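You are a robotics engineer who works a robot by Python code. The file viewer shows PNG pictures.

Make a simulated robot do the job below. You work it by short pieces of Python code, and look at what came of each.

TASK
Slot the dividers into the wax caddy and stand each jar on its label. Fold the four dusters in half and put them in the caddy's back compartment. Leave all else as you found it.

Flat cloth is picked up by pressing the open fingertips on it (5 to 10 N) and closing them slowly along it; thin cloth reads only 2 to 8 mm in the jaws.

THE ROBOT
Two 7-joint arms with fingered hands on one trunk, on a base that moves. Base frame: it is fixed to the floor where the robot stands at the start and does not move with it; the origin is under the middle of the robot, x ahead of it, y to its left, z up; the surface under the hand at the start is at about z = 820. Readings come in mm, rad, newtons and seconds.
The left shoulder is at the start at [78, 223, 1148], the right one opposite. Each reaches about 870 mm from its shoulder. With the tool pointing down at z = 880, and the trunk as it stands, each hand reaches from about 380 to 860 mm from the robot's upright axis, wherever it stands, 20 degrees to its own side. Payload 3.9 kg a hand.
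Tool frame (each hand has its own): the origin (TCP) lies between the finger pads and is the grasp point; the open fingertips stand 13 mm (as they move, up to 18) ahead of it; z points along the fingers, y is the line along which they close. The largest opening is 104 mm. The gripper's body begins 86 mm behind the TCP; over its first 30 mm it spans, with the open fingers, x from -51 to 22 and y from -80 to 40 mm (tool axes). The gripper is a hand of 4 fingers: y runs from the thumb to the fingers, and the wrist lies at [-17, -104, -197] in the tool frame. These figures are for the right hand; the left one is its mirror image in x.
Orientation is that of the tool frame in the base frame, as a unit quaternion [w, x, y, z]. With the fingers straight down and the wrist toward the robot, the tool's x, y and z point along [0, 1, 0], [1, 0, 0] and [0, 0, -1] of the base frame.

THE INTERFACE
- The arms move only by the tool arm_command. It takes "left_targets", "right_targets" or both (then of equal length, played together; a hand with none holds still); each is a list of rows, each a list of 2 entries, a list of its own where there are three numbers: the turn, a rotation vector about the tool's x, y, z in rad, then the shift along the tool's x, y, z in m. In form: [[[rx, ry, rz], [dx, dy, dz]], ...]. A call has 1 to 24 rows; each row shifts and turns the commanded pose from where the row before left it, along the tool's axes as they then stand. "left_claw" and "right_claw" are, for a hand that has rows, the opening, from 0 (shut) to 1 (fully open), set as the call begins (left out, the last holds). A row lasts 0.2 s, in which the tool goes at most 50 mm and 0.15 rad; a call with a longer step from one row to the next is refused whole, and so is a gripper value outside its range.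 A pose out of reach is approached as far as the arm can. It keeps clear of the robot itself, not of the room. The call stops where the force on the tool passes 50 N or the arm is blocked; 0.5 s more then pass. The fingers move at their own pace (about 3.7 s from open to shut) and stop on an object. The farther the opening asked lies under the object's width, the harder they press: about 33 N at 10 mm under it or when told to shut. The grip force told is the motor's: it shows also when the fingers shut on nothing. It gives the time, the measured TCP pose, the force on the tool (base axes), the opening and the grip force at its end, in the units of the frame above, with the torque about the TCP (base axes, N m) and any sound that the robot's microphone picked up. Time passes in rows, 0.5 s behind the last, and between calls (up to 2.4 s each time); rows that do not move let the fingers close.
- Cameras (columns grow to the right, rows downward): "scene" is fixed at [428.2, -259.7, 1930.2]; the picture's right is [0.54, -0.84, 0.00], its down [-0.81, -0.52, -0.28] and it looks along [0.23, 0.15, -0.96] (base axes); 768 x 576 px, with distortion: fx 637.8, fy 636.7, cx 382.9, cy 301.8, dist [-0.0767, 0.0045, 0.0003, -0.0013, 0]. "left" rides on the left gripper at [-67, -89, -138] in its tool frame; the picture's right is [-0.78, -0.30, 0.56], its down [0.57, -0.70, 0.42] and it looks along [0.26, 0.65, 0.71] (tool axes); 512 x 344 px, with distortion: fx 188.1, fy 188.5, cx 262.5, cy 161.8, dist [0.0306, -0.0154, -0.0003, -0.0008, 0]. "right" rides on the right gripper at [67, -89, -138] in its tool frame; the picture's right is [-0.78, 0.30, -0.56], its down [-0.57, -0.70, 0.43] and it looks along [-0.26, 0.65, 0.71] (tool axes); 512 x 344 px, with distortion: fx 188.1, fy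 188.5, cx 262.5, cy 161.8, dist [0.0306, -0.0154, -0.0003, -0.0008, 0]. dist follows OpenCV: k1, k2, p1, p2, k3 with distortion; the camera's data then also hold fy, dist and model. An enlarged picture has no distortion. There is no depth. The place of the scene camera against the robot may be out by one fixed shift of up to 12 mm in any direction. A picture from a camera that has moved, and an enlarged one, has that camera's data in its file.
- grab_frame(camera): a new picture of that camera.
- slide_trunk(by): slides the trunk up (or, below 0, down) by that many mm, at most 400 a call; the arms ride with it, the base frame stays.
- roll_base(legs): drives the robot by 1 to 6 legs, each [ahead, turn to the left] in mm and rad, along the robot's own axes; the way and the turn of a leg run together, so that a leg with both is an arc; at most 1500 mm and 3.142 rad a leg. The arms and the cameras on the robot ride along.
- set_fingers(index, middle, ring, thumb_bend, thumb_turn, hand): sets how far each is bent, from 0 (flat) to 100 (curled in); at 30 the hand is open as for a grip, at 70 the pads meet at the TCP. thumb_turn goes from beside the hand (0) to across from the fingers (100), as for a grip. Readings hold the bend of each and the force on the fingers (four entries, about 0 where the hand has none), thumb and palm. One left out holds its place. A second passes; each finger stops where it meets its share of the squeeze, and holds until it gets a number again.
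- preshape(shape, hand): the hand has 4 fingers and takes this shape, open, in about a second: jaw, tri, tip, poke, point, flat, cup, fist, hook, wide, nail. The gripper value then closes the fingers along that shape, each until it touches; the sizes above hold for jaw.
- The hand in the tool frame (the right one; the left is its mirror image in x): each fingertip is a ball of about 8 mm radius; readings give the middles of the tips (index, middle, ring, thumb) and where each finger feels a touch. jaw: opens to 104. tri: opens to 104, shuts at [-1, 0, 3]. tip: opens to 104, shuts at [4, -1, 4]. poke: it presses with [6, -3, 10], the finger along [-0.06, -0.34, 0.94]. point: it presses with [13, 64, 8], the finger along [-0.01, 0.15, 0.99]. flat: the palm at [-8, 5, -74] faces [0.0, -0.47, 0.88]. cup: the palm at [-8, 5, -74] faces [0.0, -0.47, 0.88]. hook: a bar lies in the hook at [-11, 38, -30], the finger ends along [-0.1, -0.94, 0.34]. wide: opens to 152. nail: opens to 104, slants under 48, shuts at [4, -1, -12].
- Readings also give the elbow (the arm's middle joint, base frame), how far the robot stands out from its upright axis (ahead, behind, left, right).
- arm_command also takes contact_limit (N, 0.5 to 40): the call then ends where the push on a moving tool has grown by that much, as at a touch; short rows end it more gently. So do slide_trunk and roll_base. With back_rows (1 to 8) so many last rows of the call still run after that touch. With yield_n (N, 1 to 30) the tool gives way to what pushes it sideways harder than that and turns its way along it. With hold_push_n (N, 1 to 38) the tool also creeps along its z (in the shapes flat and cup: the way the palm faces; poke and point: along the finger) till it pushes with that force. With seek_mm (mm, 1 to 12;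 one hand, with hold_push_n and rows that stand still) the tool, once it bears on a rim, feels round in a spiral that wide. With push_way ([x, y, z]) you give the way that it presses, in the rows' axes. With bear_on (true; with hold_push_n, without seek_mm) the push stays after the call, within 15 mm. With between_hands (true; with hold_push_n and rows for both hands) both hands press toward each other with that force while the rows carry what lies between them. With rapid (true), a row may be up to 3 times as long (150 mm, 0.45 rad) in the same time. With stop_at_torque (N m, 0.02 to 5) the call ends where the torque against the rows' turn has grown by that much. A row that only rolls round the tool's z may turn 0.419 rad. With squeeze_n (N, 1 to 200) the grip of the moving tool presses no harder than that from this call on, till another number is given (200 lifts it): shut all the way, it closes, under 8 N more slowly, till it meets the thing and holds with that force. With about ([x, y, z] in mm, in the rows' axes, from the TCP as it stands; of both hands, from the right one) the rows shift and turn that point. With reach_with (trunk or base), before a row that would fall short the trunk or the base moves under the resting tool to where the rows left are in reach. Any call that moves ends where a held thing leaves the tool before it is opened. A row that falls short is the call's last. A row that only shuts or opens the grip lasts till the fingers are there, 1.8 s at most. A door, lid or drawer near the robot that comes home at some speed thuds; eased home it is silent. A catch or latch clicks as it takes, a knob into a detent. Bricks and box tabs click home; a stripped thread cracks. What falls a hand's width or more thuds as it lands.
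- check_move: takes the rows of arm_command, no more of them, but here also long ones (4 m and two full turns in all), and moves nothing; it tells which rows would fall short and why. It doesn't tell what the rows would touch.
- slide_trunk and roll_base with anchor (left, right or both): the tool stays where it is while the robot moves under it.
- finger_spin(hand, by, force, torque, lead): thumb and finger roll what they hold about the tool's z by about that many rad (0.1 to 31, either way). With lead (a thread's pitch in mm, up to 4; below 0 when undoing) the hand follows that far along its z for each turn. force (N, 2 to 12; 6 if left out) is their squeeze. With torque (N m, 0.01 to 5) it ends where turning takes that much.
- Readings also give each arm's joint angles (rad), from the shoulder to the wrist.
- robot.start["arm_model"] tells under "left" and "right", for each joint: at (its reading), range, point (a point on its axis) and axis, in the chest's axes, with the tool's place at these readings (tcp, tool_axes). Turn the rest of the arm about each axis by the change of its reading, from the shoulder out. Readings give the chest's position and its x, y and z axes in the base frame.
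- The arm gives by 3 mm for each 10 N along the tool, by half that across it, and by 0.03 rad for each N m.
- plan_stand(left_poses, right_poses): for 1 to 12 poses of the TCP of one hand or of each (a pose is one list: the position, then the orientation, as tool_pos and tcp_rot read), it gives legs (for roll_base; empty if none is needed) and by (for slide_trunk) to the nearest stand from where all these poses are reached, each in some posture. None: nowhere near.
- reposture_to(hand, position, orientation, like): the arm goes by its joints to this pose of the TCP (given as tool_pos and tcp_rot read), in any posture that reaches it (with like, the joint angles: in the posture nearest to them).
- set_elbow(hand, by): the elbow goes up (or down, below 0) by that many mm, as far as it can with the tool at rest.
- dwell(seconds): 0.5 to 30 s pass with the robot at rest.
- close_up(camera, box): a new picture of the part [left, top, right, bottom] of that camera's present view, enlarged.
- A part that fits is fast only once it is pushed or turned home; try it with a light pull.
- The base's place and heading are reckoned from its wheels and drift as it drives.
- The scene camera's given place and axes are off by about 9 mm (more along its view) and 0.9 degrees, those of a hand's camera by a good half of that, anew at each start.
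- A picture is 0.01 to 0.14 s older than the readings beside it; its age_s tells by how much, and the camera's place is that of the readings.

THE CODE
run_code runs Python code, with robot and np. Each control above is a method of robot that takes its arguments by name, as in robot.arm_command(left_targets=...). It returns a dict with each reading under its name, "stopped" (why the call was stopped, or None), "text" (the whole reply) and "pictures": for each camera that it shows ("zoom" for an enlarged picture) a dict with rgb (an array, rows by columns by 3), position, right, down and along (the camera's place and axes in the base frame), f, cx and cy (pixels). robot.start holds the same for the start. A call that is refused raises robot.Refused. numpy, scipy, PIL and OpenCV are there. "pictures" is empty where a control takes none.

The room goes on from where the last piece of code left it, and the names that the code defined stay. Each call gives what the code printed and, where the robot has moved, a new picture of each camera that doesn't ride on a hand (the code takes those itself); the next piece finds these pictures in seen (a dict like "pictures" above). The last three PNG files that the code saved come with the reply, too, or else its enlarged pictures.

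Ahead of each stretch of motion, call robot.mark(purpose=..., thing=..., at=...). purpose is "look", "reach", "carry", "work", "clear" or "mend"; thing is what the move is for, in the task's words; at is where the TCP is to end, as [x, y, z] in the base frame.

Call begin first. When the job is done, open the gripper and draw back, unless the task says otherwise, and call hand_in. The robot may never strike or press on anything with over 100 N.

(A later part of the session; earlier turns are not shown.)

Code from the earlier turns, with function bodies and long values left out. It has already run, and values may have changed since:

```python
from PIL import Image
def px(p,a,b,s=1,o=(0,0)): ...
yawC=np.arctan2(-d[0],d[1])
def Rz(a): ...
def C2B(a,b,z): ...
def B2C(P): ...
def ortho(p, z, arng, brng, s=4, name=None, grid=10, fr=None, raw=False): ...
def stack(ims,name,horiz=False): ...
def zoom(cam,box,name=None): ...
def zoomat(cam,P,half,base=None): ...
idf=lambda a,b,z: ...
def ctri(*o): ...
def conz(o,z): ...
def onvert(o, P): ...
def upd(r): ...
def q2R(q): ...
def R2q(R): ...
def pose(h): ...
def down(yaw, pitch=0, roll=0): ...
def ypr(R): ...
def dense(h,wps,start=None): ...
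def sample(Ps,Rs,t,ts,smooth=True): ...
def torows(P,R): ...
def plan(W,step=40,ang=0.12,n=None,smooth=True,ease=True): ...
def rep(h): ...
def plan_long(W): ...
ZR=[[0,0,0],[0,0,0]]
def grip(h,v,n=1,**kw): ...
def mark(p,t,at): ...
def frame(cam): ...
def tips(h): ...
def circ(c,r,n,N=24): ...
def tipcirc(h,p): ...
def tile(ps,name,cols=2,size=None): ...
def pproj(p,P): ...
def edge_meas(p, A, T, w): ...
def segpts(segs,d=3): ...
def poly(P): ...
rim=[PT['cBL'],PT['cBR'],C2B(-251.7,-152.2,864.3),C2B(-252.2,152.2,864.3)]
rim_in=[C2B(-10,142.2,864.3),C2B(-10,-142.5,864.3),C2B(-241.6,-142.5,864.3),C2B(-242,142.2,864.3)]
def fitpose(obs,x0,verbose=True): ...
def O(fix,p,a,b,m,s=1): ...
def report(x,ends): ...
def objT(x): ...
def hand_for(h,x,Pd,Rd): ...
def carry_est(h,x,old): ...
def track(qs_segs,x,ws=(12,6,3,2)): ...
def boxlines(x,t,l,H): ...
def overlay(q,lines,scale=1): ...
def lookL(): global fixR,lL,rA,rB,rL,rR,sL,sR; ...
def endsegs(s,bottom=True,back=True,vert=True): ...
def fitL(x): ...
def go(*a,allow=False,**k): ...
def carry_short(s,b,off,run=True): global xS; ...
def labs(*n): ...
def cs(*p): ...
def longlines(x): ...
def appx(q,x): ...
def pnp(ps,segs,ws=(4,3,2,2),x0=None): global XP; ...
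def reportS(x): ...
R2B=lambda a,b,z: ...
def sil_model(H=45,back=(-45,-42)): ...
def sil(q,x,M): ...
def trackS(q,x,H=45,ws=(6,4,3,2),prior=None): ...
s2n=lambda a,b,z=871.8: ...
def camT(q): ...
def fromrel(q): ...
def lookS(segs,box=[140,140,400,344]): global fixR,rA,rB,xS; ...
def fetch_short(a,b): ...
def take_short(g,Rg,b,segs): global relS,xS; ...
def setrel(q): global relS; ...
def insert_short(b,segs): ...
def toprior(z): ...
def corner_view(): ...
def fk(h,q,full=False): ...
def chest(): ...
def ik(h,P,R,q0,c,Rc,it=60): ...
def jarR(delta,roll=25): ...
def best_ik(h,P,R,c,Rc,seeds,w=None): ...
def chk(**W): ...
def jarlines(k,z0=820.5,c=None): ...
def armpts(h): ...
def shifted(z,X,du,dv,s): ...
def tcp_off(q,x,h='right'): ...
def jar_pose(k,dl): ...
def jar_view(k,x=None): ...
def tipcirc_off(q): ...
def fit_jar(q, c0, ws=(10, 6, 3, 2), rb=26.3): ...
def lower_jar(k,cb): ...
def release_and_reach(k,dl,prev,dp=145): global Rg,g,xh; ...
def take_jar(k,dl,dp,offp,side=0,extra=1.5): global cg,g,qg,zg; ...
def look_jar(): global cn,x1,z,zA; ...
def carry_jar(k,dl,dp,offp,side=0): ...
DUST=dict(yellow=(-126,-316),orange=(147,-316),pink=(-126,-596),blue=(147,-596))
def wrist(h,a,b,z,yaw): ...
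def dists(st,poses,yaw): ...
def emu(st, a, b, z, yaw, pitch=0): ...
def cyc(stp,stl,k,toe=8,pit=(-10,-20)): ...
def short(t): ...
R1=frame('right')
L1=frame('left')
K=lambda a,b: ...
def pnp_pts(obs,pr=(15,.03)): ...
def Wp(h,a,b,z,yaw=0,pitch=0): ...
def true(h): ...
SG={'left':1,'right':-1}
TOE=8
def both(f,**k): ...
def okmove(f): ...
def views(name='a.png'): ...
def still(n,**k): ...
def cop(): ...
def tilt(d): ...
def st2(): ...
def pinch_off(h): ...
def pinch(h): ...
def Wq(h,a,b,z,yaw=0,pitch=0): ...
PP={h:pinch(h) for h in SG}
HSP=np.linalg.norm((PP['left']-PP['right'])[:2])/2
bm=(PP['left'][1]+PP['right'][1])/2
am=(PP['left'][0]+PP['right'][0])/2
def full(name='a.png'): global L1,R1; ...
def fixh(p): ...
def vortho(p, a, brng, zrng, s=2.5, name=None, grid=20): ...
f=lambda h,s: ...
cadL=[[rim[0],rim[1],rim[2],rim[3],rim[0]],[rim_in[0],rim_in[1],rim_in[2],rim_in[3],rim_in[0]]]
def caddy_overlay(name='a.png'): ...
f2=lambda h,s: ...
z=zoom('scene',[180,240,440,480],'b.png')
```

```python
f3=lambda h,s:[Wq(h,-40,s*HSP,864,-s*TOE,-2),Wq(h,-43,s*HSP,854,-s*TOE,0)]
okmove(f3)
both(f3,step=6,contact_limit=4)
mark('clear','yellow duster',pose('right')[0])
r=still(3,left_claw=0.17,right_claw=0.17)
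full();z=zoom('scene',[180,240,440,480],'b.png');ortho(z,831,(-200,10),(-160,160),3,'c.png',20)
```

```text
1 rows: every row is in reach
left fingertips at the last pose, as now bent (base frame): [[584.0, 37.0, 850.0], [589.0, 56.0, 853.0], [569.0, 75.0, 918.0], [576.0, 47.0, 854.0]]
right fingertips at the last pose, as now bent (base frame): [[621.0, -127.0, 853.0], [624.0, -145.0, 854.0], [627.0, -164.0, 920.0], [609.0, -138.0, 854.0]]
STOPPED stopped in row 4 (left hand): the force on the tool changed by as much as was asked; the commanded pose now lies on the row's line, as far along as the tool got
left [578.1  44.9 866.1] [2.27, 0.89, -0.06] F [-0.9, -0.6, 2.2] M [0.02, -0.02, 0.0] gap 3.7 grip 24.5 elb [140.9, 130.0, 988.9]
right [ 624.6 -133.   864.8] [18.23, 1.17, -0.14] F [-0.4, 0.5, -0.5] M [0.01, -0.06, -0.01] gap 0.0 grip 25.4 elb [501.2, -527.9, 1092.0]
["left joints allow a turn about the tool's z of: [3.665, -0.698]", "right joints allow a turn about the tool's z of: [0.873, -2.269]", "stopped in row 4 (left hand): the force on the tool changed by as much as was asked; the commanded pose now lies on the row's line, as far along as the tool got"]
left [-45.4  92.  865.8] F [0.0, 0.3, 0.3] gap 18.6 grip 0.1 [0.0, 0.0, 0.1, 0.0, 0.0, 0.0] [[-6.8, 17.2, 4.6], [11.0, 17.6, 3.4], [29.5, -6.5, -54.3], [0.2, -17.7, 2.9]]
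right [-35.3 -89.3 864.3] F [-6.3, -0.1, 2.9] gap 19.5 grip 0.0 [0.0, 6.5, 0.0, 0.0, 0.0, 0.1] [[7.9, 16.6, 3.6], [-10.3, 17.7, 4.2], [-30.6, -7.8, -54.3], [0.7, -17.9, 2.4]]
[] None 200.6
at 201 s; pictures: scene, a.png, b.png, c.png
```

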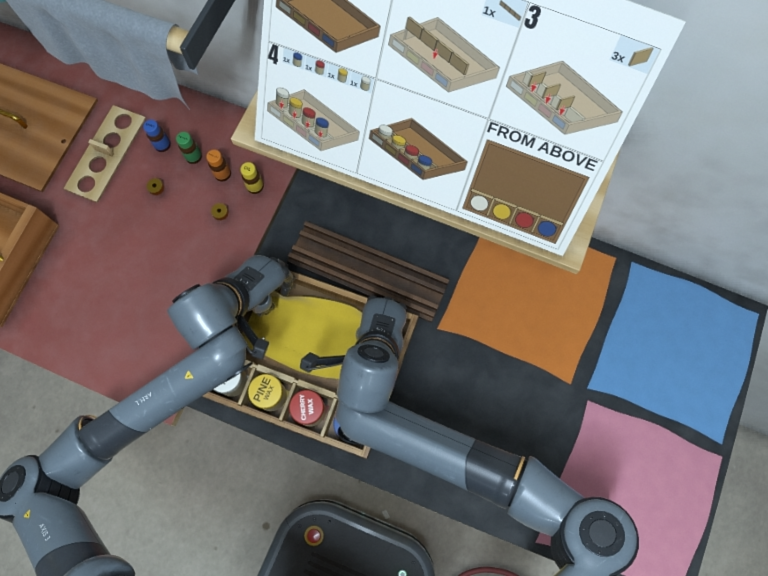

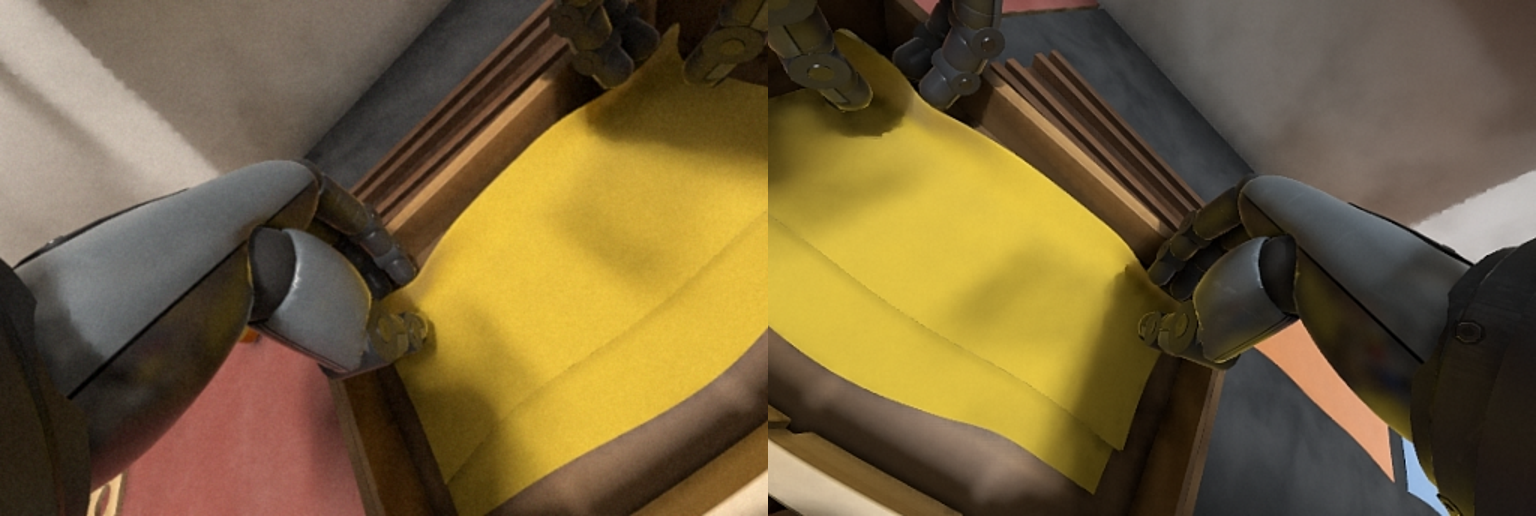

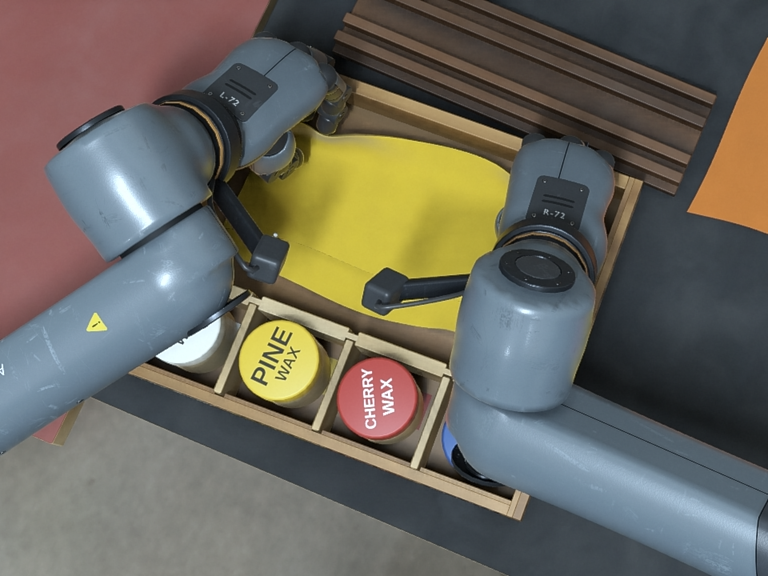

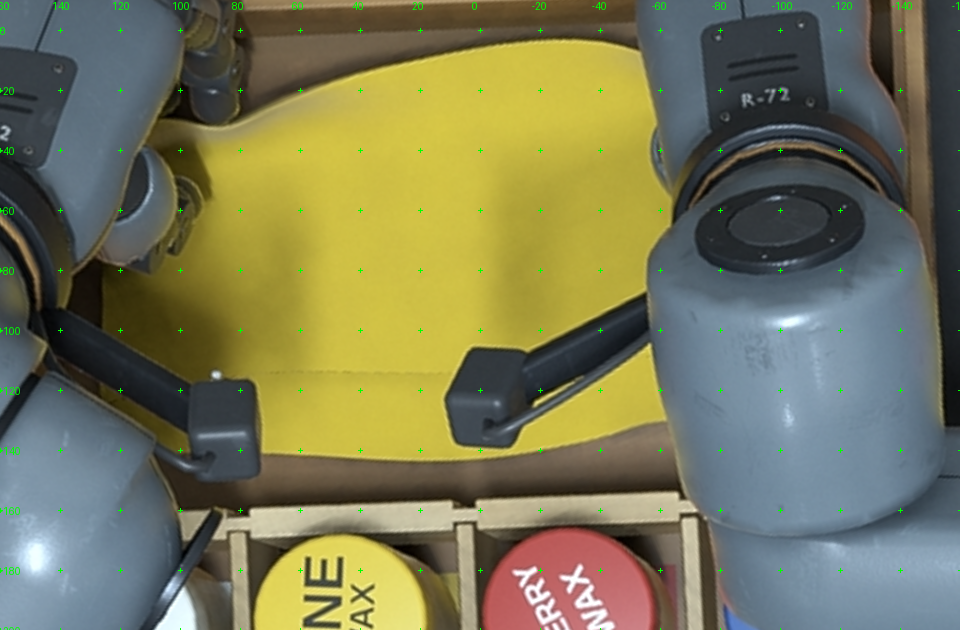

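```python
T={h:true(h) for h in SG}
f=lambda h,s:[Wp(h,T[h][0]-5,T[h][1],872,-s*TOE),Wp(h,T[h][0]-12,T[h][1],895,-s*TOE),Wp(h,-75,s*88,905,-s*TOE)]
okmove(f)
mark('clear','yellow duster',Wp('right',-75,-88,905)[0])
both(f,step=12)
full();z=zoom('scene',[180,240,440,480],'b.png');ortho(z,831,(-200,30),(-160,160),3,'c.png',20)
```

```text
2 rows: every row is in reach
left fingertips at the last pose, as now bent (base frame): [[568.0, 29.0, 901.0], [567.0, 48.0, 901.0], [543.0, 66.0, 959.0], [532.0, 36.0, 902.0]]
right fingertips at the last pose, as now bent (base frame): [[600.0, -126.0, 901.0], [607.0, -144.0, 901.0], [589.0, -169.0, 959.0], [569.0, -144.0, 902.0]]
left [550.5  36.8 905.3] [1.7, 0.41, -0.24] F [0.4, 0.1, 0.3] M [-0.01, 0.08, -0.01] gap 18.6 grip 0.1 elb [122.0, 137.0, 1001.8]
right [ 586.5 -138.6  905.2] [17.82, 0.3, -0.36] F [0.0, -0.2, -0.2] M [0.03, -0.01, 0.02] gap 19.8 grip 0.1 elb [504.0, -536.0, 1102.9]
["left joints allow a turn about the tool's z of: [3.665, -0.698]", "right joints allow a turn about the tool's z of: [1.047, -2.793]"]
at 203 s; pictures: scene, a.png, b.png, c.png
```

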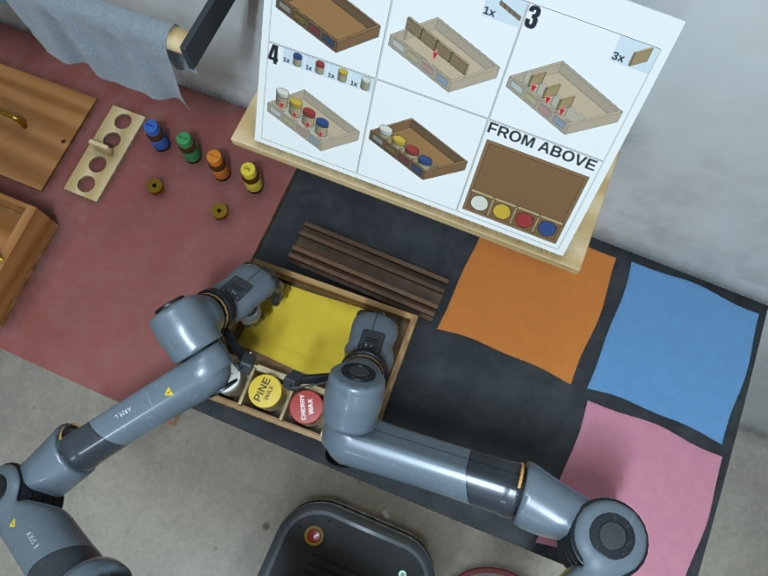

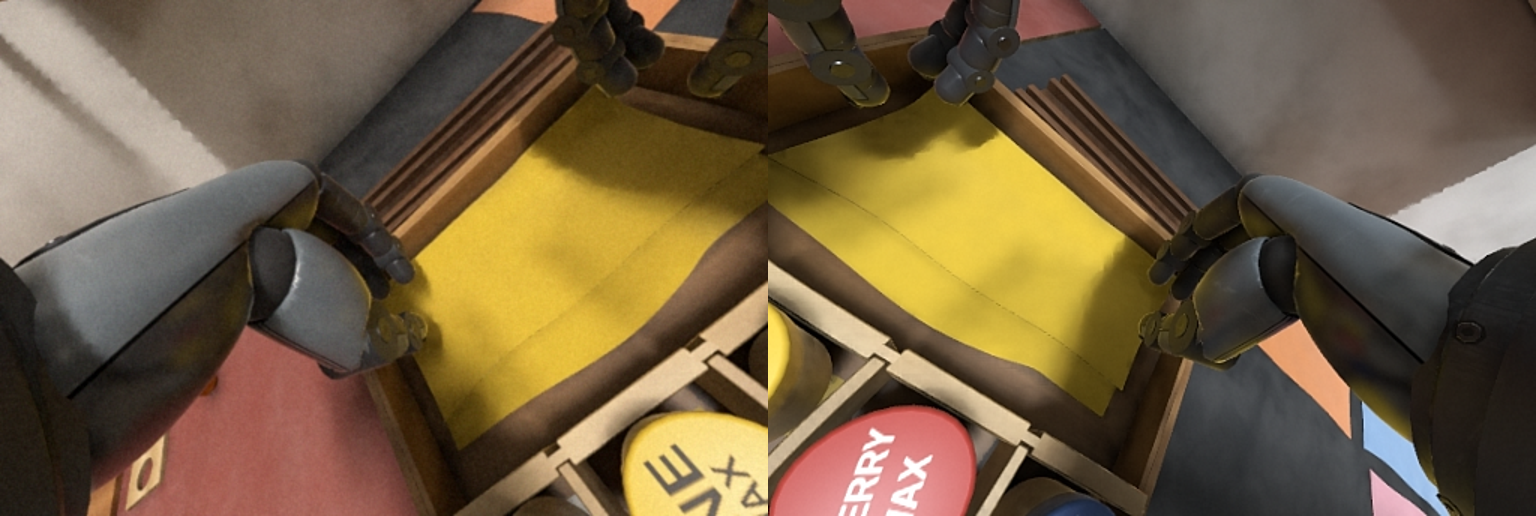

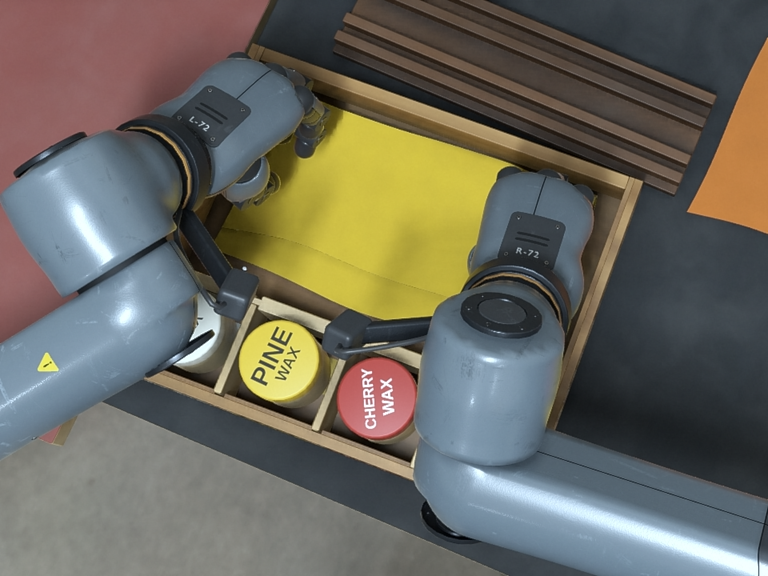

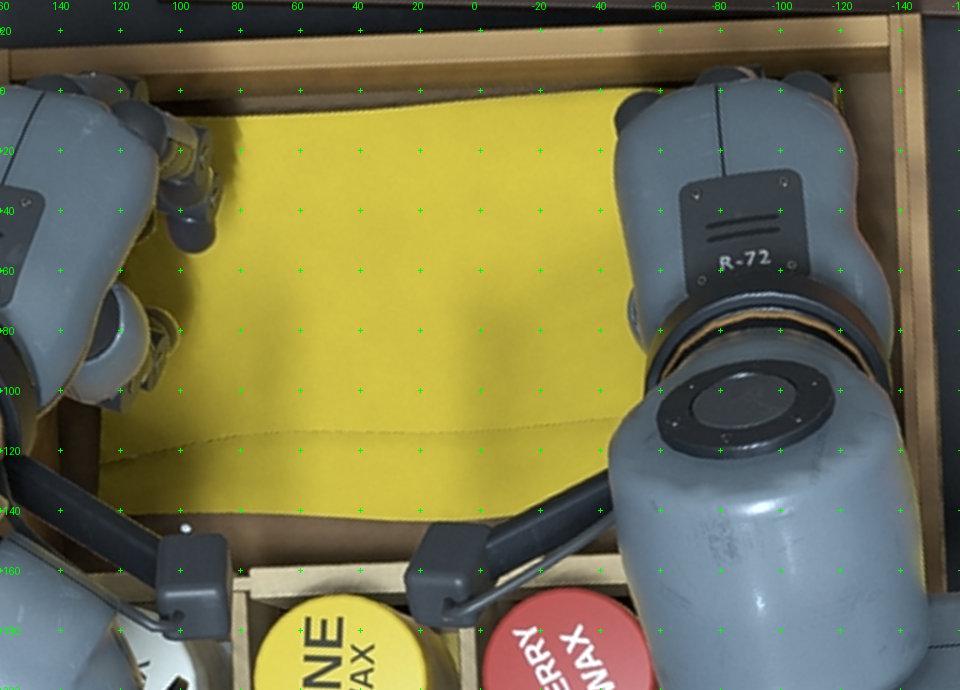

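```python
pBL=B2C(conz(px(z,252,44),864.3));pBR=B2C(conz(px(z,643,181),864.3));print(pBL,pBR,np.linalg.norm(pBL-pBR))
dY=np.arctan2(-(pBL-pBR)[0],(pBL-pBR)[1]);cO=(pBL+pBR)/2;cO[2]=0;print(np.degrees(dY),cO)
def N2C(a,b,z): return cO+Rz(dY)@np.array([a,b,z])
def Wn(h,a,b,z,yaw=0,pitch=0): return Wp(h,*N2C(a,b,z),yaw+np.degrees(dY),pitch)
def nframe(a,b,z): return C2B(*N2C(a,b,z))
f=lambda h,s:[Wn(h,-80,s*80,875,-s*13),Wn(h,-80,s*78,850,-s*13)]
okmove(lambda h,s:f(h,s)+[Wn(h,-80,s*78,842,-s*13),Wn(h,-108,s*78,842,-s*13)])
mark('work','yellow duster',Wn('right',-80,-78,843)[0])
both(f,step=14)
r=still(4,hold_push_n=2)
cop()
```

```text
[  4.3 156.1 864.3] [  17.2 -148.2  864.3] 304.5742398421062
2.423433534291112 [10.8  4.   0. ]
4 rows: every row is in reach
left fingertips at the last pose, as now bent (base frame): [[545.0, 13.0, 837.0], [545.0, 32.0, 837.0], [521.0, 51.0, 896.0], [510.0, 21.0, 838.0]]
right fingertips at the last pose, as now bent (base frame): [[575.0, -118.0, 840.0], [583.0, -135.0, 840.0], [569.0, -162.0, 898.0], [547.0, -140.0, 841.0]]
left [555.4  27.3 848.8] [-0.16, -0.32, 0.32] F [0.4, 0.1, 0.0] M [-0.01, 0.06, 0.0] gap 18.6 grip 0.1 elb [114.0, 124.9, 983.0]
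right [ 590.7 -126.5  851.3] [25.58, -0.06, -0.1] F [-0.4, 0.1, 0.0] M [-0.01, -0.06, -0.01] gap 19.8 grip 0.0 elb [499.1, -536.1, 1082.0]
["left joints allow a turn about the tool's z of: [3.665, -0.524]", "right joints allow a turn about the tool's z of: [0.873, -2.443]"]
left [-71.9  78.6 846.3] F [0.2, 0.2, 0.1] gap 18.6 grip 0.1 [0.1, 0.0, 0.0, 0.0, 0.0, 0.0] [[-6.8, 17.2, 4.6], [11.0, 17.6, 3.4], [29.5, -6.5, -54.3], [0.2, -17.7, 2.9]]
right [-65.9 -77.4 846.6] F [-0.5, 0.0, -0.2] gap 19.8 grip 0.1 [0.0, 0.0, 0.0, 0.1, 0.1, 0.1] [[7.9, 16.6, 3.6], [-11.0, 16.4, 4.5], [-30.6, -7.8, -54.3], [0.7, -17.9, 2.4]]
[] None 205.7
left F tool [ 0.2  0.2 -0.1] M [ 39.9 -20.1   0.1] centre of pressure y -433.2 x -230.5
right F tool [ 0.2 -0.5  0.2] M [-71.8 -12.1  10.2] centre of pressure y -386.5 x 73.3
at 206 s; pictures: scene
```

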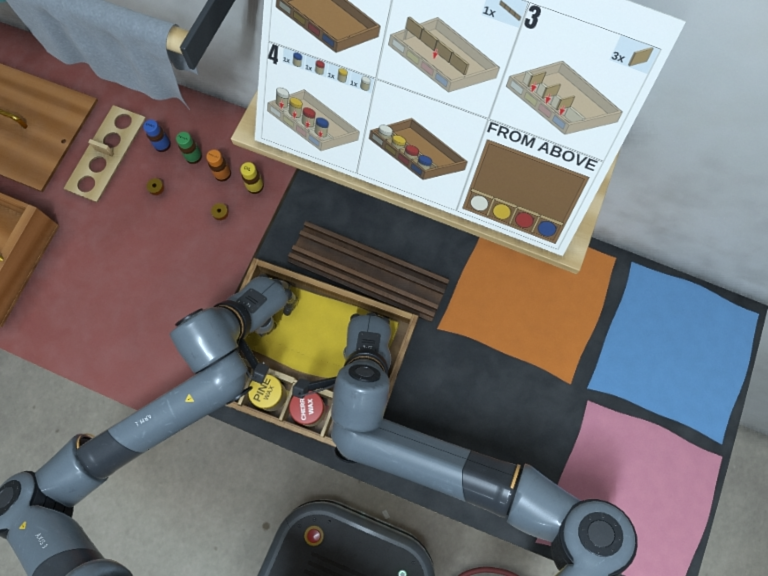

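```python
def stroke(d,n,pre=0,push=2.5):
    rows={}
    for h in SG:
        P,R=pose(h);v=R.T@(Rz(yawC+dY)@np.array([-d/n,0,0]))/1000
        rows[h+'_targets']=[ZR]*pre+[[[0,0,0],v.tolist()]]*n
    upd(robot.arm_command(hold_push_n=push,**rows));st2()
stroke(14,5,pre=7)
full();z=zoom('scene',[180,240,440,480]);ortho(z,831,(-200,10),(-160,160),3,'c.png',20,fr=nframe)
```

```text
left [-86.1  78.1 842.9] F [1.2, 0.3, 2.9] gap 19.2 grip 0.1 [0.0, 0.0, 0.0, 0.0, 0.1, 0.0] [[-6.8, 17.2, 4.6], [11.0, 17.6, 3.4], [29.5, -6.5, -54.3], [0.2, -17.7, 2.9]] elb [-494.9  253.1  982. ]
right [-79.2 -77.9 842.7] F [0.6, 0.4, 3.2] gap 10.8 grip 1.1 [0.0, 0.0, 0.0, 0.0, 0.1, 0.1] [[7.2, 13.7, 3.7], [-11.0, 12.7, 4.4], [-30.5, -7.6, -55.9], [0.0, -14.1, 3.4]] elb [-221.2 -468.3 1075.1]
None 208.6
at 209 s; pictures: scene, a.png, c.png
```

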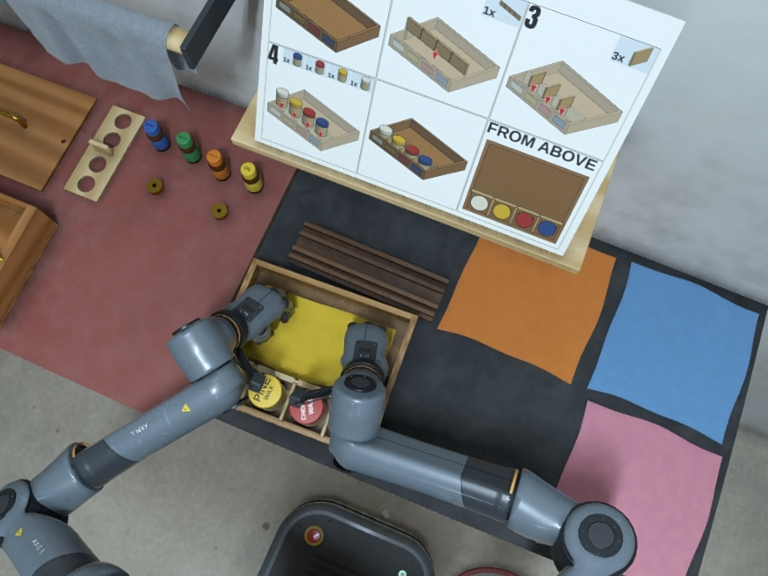

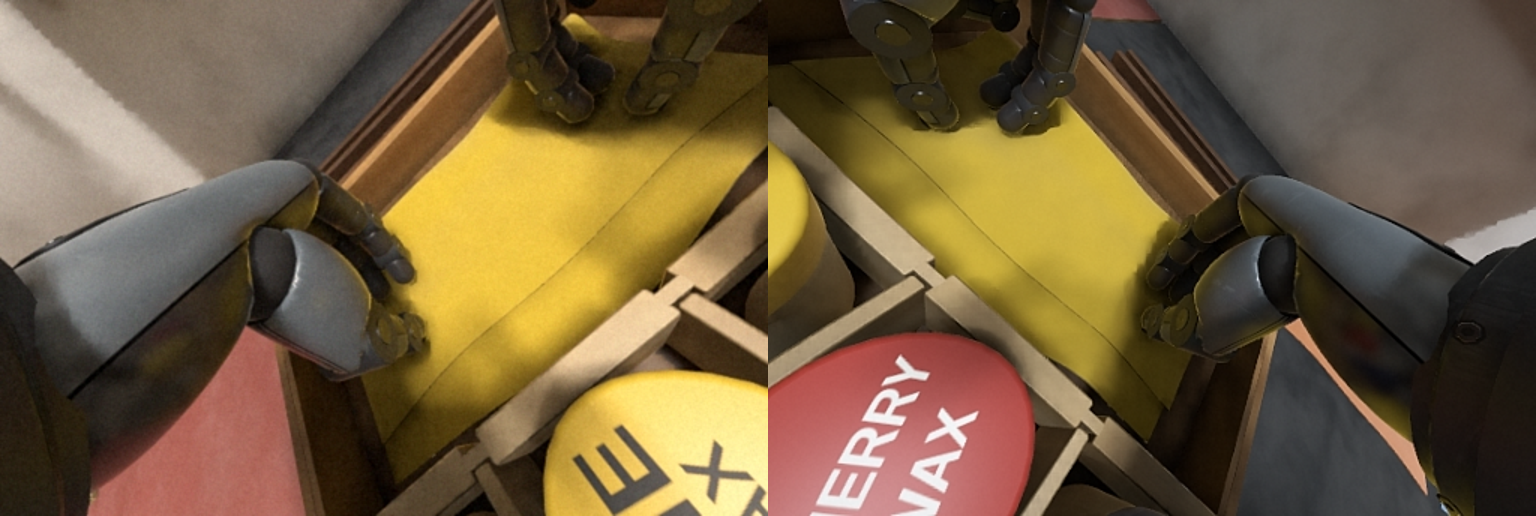

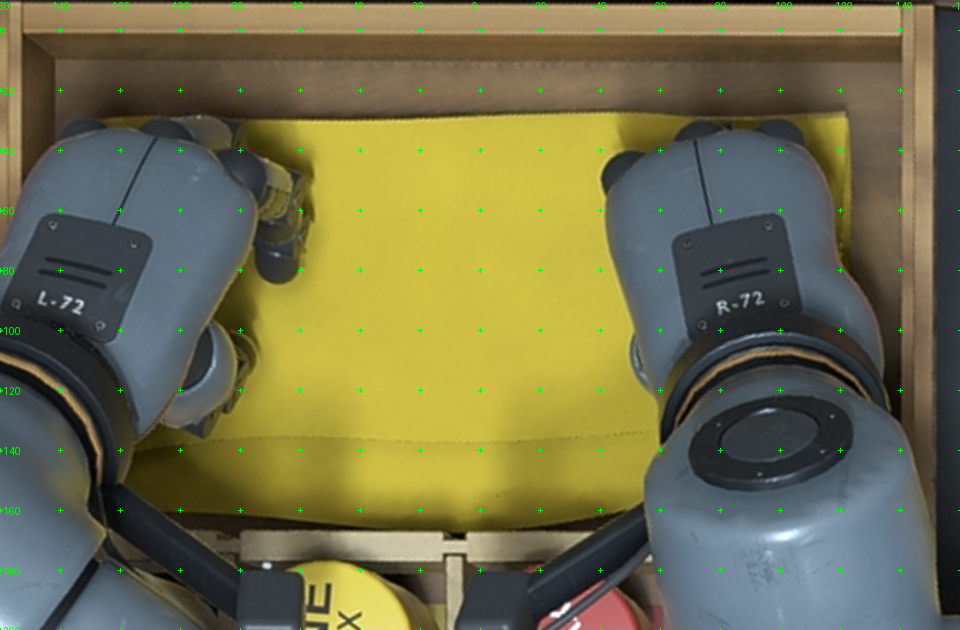

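```python
T={h:true(h) for h in SG}
GP={'left':(161,-226),'right':(156,-410)}
f=lambda h,s:[Wp(h,T[h][0],T[h][1],875,-s*13),Wp(h,T[h][0]+8,T[h][1]-25,912,-s*11),Wp(h,20,-230+s*92,915,-s*TOE),Wp(h,GP[h][0]-35,GP[h][1],880,-s*TOE),Wp(h,GP[h][0]-3,GP[h][1],856,-s*TOE),Wp(h,*GP[h],839,-s*TOE,0.5 if h=='right' else -0.2)]
okmove(f)
mark('clear','yellow duster',Wp('right',*T['right'][:2],880)[0])
both(lambda h,s:f(h,s)[:1],step=20,quiet=True)
mark('reach','orange duster',Wp('right',*GP['right'],834)[0])
both(lambda h,s:f(h,s)[1:],lc=0.62,rc=0.62,step=28)
st2();full()
z=zoom('scene',[180,240,440,480]);ortho(z,831,(-270,10),(-160,160),3,'c.png',20,fr=nframe)
```

```text
15 rows: every row is in reach
left fingertips at the last pose, as now bent (base frame): [[855.0, -240.0, 833.0], [854.0, -221.0, 833.0], [830.0, -203.0, 891.0], [820.0, -233.0, 834.0]]
right fingertips at the last pose, as now bent (base frame): [[877.0, -404.0, 836.0], [882.0, -422.0, 836.0], [868.0, -446.0, 895.0], [853.0, -420.0, 836.0]]
left [ 837.  -233.2  838.2] [1.62, 0.0, -0.16] F [0.3, -0.2, -0.1] M [0.02, 0.03, 0.01] gap 62.9 grip 0.0 elb [405.9, -92.1, 1032.0]
right [ 866.3 -416.3  841.2] [17.98, -0.36, -0.3] F [-0.4, 0.1, -0.4] M [0.0, -0.07, 0.0] gap 64.5 grip 0.1 elb [482.0, -656.2, 1097.9]
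["left joints allow a turn about the tool's z of: [0.698, -0.698]", "right joints allow a turn about the tool's z of: [0.698, -0.873]"]
left [ 159.3 -227.4  838.5] F [0.3, -0.2, -0.1] gap 62.9 grip 0.0 [0.1, 0.0, 0.0, 0.0, 0.0, 0.1] [[-10.6, 39.5, 4.1], [10.7, 40.0, 4.2], [29.5, -6.5, -54.3], [-0.1, -41.9, 2.6]] elb [-232.6  -13.2 1032. ]
right [ 154.9 -411.4  839.2] F [-0.4, 0.1, -0.4] gap 64.5 grip 0.1 [0.1, 0.1, 0.0, 0.0, 0.0, 0.0] [[9.9, 39.7, 3.9], [-11.2, 40.0, 4.2], [-30.2, -6.8, -54.7], [-0.4, -40.8, 3.2]] elb [-256.7 -581.9 1097.9]
None 214.1
at 214 s; pictures: scene, a.png, c.png
```

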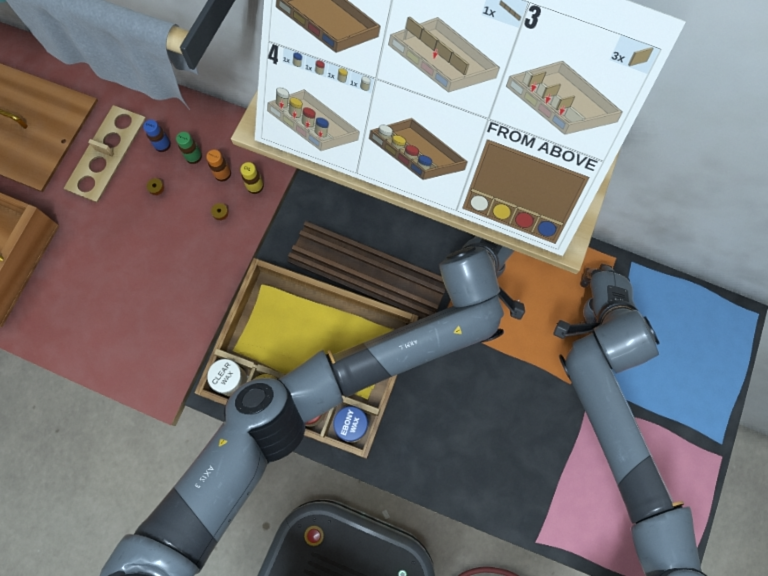

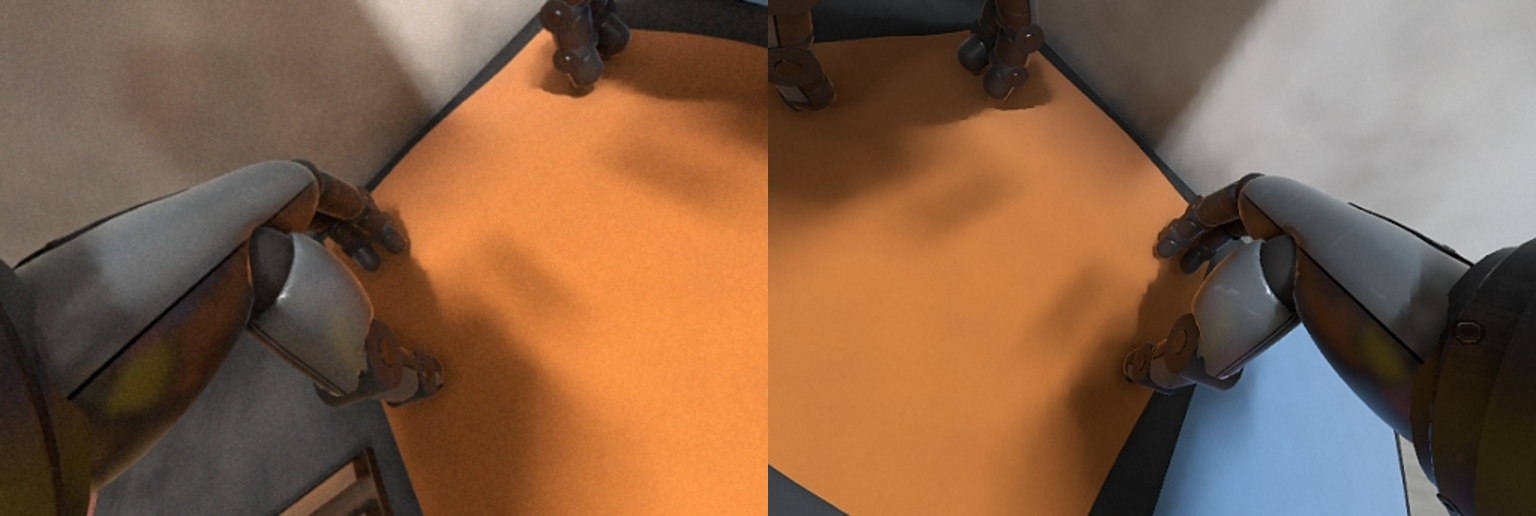

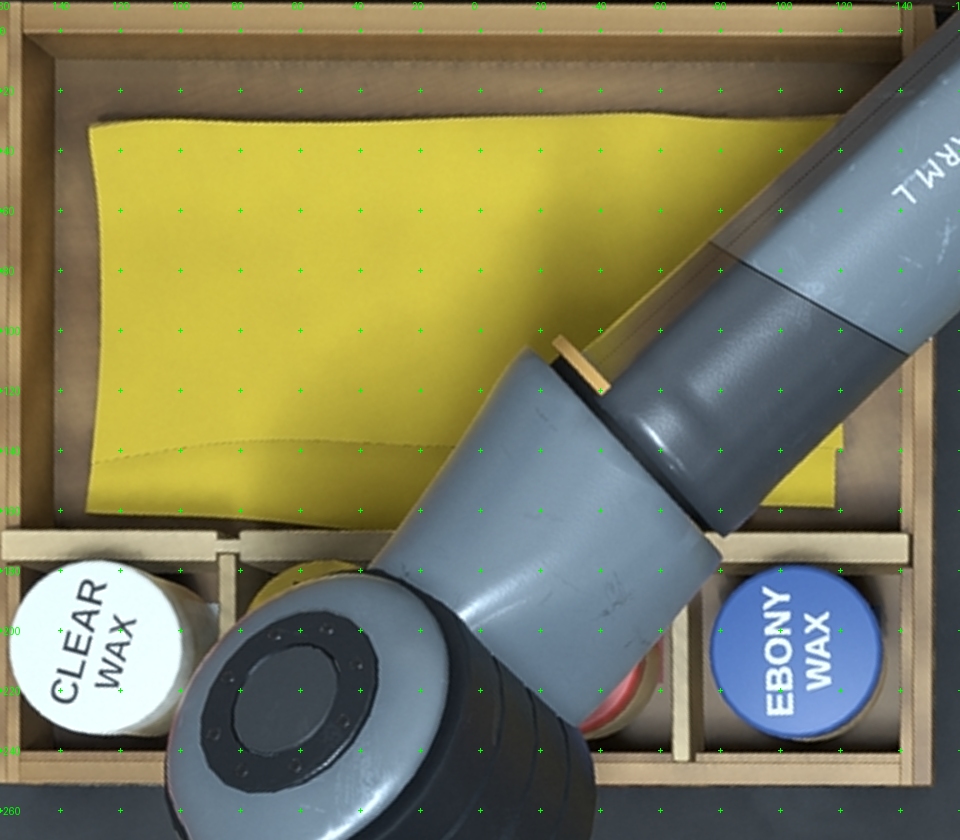

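```python
import inspect
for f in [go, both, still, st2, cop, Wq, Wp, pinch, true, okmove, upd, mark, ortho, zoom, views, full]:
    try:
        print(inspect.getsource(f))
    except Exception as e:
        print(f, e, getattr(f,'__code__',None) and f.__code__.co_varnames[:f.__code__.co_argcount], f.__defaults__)
st2()
p=frame('scene')
```

```text
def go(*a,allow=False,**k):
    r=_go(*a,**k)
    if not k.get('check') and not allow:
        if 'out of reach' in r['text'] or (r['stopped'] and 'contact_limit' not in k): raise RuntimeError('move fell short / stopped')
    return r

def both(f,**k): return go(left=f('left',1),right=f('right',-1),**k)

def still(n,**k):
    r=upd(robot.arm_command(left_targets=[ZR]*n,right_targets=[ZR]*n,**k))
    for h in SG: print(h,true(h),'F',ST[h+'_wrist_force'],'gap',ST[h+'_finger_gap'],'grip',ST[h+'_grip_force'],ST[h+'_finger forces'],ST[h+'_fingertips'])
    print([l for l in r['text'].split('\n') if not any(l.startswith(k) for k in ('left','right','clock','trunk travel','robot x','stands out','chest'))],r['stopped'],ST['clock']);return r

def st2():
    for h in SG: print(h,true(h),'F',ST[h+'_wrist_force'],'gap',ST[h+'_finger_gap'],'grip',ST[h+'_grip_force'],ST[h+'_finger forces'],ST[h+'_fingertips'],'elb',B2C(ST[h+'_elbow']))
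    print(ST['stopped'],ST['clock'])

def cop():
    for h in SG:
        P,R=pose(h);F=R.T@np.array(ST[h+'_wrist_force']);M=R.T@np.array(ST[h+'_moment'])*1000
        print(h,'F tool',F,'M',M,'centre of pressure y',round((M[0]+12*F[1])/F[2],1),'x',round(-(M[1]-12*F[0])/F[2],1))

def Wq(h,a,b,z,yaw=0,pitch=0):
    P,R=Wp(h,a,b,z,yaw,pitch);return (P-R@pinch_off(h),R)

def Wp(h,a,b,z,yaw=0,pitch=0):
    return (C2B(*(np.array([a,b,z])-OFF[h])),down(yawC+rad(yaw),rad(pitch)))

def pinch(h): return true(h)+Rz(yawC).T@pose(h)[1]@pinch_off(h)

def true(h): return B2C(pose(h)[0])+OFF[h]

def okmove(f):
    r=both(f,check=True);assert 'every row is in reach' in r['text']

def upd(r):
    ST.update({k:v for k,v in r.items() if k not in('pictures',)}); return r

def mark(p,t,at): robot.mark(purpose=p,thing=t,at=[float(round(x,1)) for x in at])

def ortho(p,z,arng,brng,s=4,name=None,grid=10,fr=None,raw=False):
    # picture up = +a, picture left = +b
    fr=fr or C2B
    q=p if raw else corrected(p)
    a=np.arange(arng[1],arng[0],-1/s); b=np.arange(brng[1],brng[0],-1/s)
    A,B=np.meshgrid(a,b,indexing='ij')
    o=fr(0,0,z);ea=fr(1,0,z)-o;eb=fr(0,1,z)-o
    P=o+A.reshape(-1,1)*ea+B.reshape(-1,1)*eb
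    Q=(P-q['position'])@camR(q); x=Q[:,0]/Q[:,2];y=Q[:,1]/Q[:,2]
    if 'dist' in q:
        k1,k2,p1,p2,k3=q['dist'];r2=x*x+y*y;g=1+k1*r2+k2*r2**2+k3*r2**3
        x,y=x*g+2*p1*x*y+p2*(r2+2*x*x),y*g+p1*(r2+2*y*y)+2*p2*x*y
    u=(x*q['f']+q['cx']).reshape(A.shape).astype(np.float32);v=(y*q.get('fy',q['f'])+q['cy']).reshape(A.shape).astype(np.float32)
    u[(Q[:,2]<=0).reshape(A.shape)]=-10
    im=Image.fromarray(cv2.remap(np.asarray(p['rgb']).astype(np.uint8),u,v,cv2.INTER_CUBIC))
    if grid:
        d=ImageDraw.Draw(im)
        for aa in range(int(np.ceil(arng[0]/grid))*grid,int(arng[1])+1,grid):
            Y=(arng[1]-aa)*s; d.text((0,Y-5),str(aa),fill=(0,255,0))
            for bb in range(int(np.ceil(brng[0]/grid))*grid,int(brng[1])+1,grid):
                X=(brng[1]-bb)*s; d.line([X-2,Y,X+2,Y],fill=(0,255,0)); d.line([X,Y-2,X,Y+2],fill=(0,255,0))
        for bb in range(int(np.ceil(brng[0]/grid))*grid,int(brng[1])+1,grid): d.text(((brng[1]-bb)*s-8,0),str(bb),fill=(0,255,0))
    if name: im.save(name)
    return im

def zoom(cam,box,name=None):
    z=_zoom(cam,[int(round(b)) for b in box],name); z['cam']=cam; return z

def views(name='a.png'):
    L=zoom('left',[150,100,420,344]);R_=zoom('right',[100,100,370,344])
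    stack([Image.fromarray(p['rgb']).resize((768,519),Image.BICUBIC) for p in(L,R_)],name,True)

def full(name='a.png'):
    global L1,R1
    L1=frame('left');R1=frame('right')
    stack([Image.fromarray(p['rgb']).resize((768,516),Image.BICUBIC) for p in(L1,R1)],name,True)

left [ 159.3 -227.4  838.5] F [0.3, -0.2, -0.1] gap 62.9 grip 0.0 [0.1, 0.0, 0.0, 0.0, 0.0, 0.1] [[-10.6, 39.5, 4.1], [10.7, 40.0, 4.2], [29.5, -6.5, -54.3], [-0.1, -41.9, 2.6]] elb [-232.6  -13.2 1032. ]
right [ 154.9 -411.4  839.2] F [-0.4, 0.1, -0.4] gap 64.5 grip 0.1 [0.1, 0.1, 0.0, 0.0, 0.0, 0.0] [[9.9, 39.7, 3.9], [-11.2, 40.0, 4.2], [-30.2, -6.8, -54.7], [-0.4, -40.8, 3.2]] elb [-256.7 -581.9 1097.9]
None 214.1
at 214 s; pictures: none, as the robot has not moved
```

```python
Image.fromarray(p['rgb']).resize((1152,864),Image.BICUBIC).save('s.png')
full('a.png')
print(PP,HSP,TOE,DUST,GP)
```

```text
{'left': array([-117.4, -228.1,  832.3]), 'right': array([-138.7, -409.6,  833.1])} 91.37448991068908 8 {'yellow': (-126, -316), 'orange': (147, -316), 'pink': (-126, -596), 'blue': (147, -596)} {'left': (161, -226), 'right': (156, -410)}
at 214 s; pictures: s.png, a.png
```

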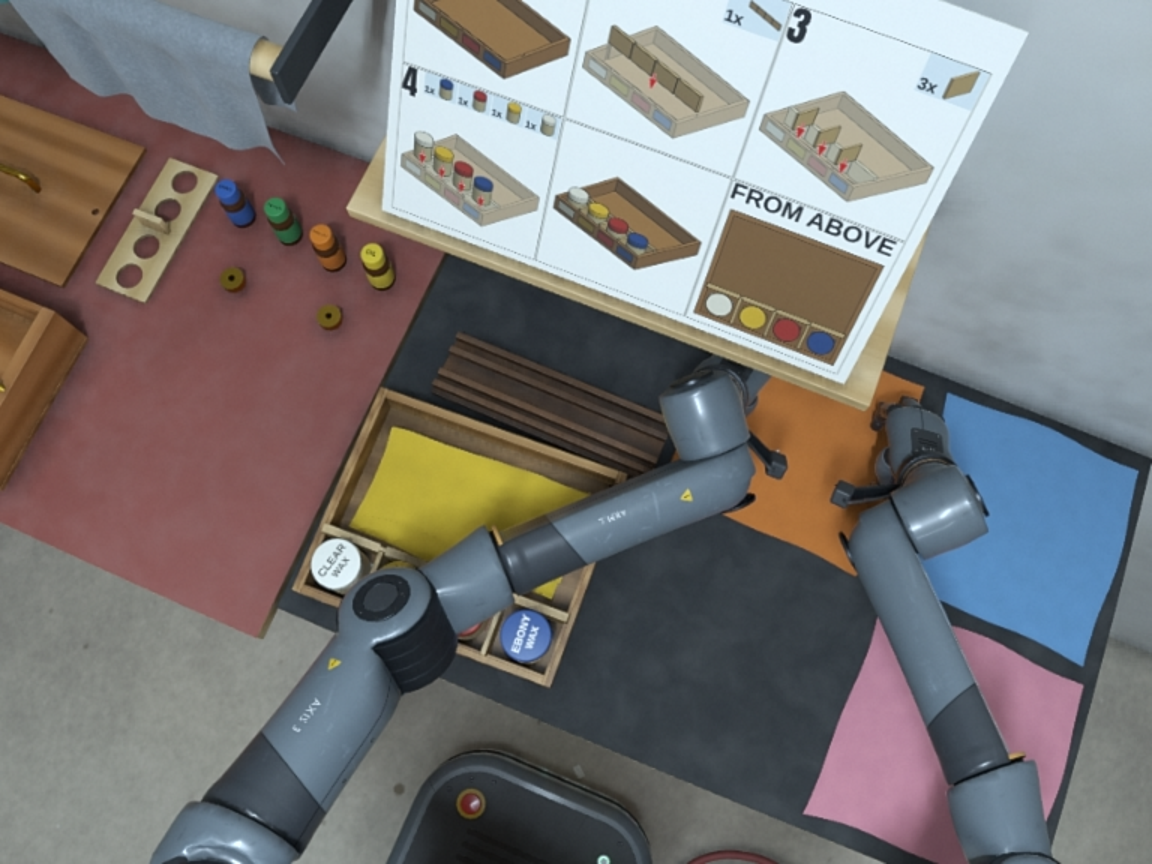

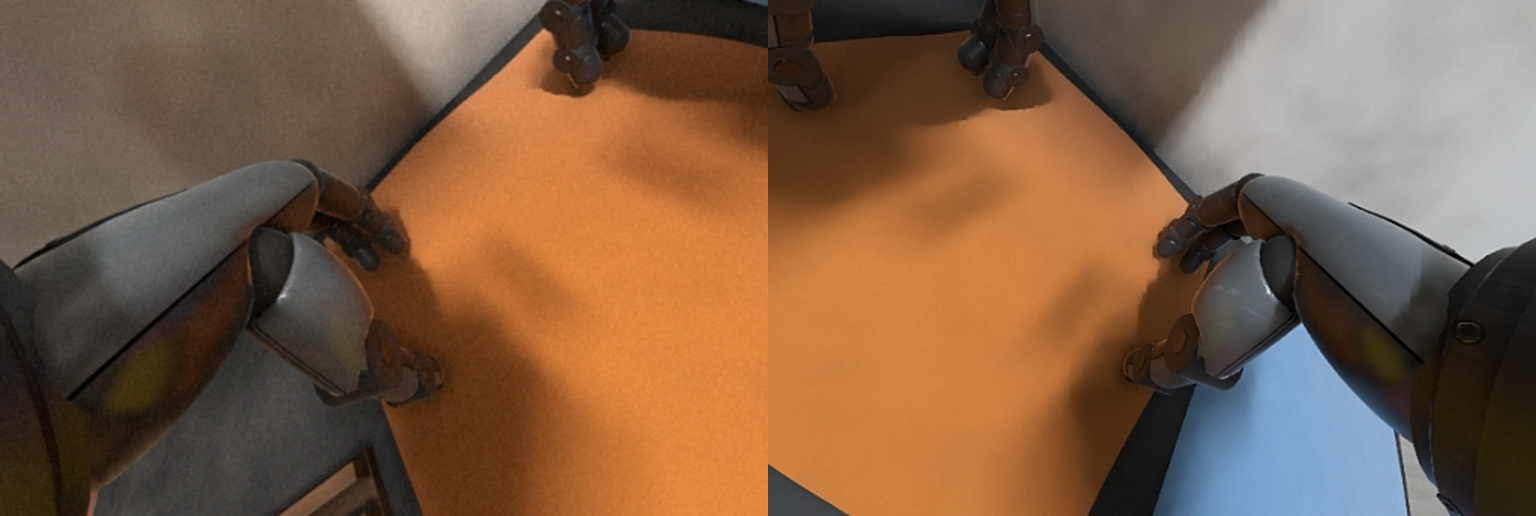

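```python
mark('work','orange duster',C2B(159,-227,832))
r=still(6,hold_push_n=7); cop()
full('a.png')
ortho(zoom('scene',[440,200,700,420]),821.5,(-20,300),(-480,-160),s=3,name='o0.png',grid=20)
```

```text
left [ 159.6 -226.6  832.6] F [0.4, 1.3, 5.9] gap 63.2 grip 0.0 [0.0, 0.0, 0.0, 0.0, 0.0, 0.1] [[-10.6, 39.5, 4.1], [10.7, 40.0, 4.2], [29.5, -6.5, -54.3], [-0.1, -41.9, 2.6]]
right [ 154.5 -411.3  833.9] F [0.0, -2.2, 7.7] gap 64.8 grip 0.0 [0.1, 0.1, 0.0, 0.1, 0.0, 0.0] [[9.9, 39.7, 3.9], [-11.2, 40.0, 4.2], [-30.2, -6.8, -54.7], [-0.4, -40.8, 3.2]]
[] None 215.7
left F tool [ 1.3  0.5 -5.9] M [-202.9   83.6  -59.7] centre of pressure y 33.4 x 11.5
right F tool [-2.2 -0.6 -7.7] M [-117.3  -59.3   40.1] centre of pressure y 16.1 x -4.4
at 216 s; pictures: scene, a.png, o0.png
```

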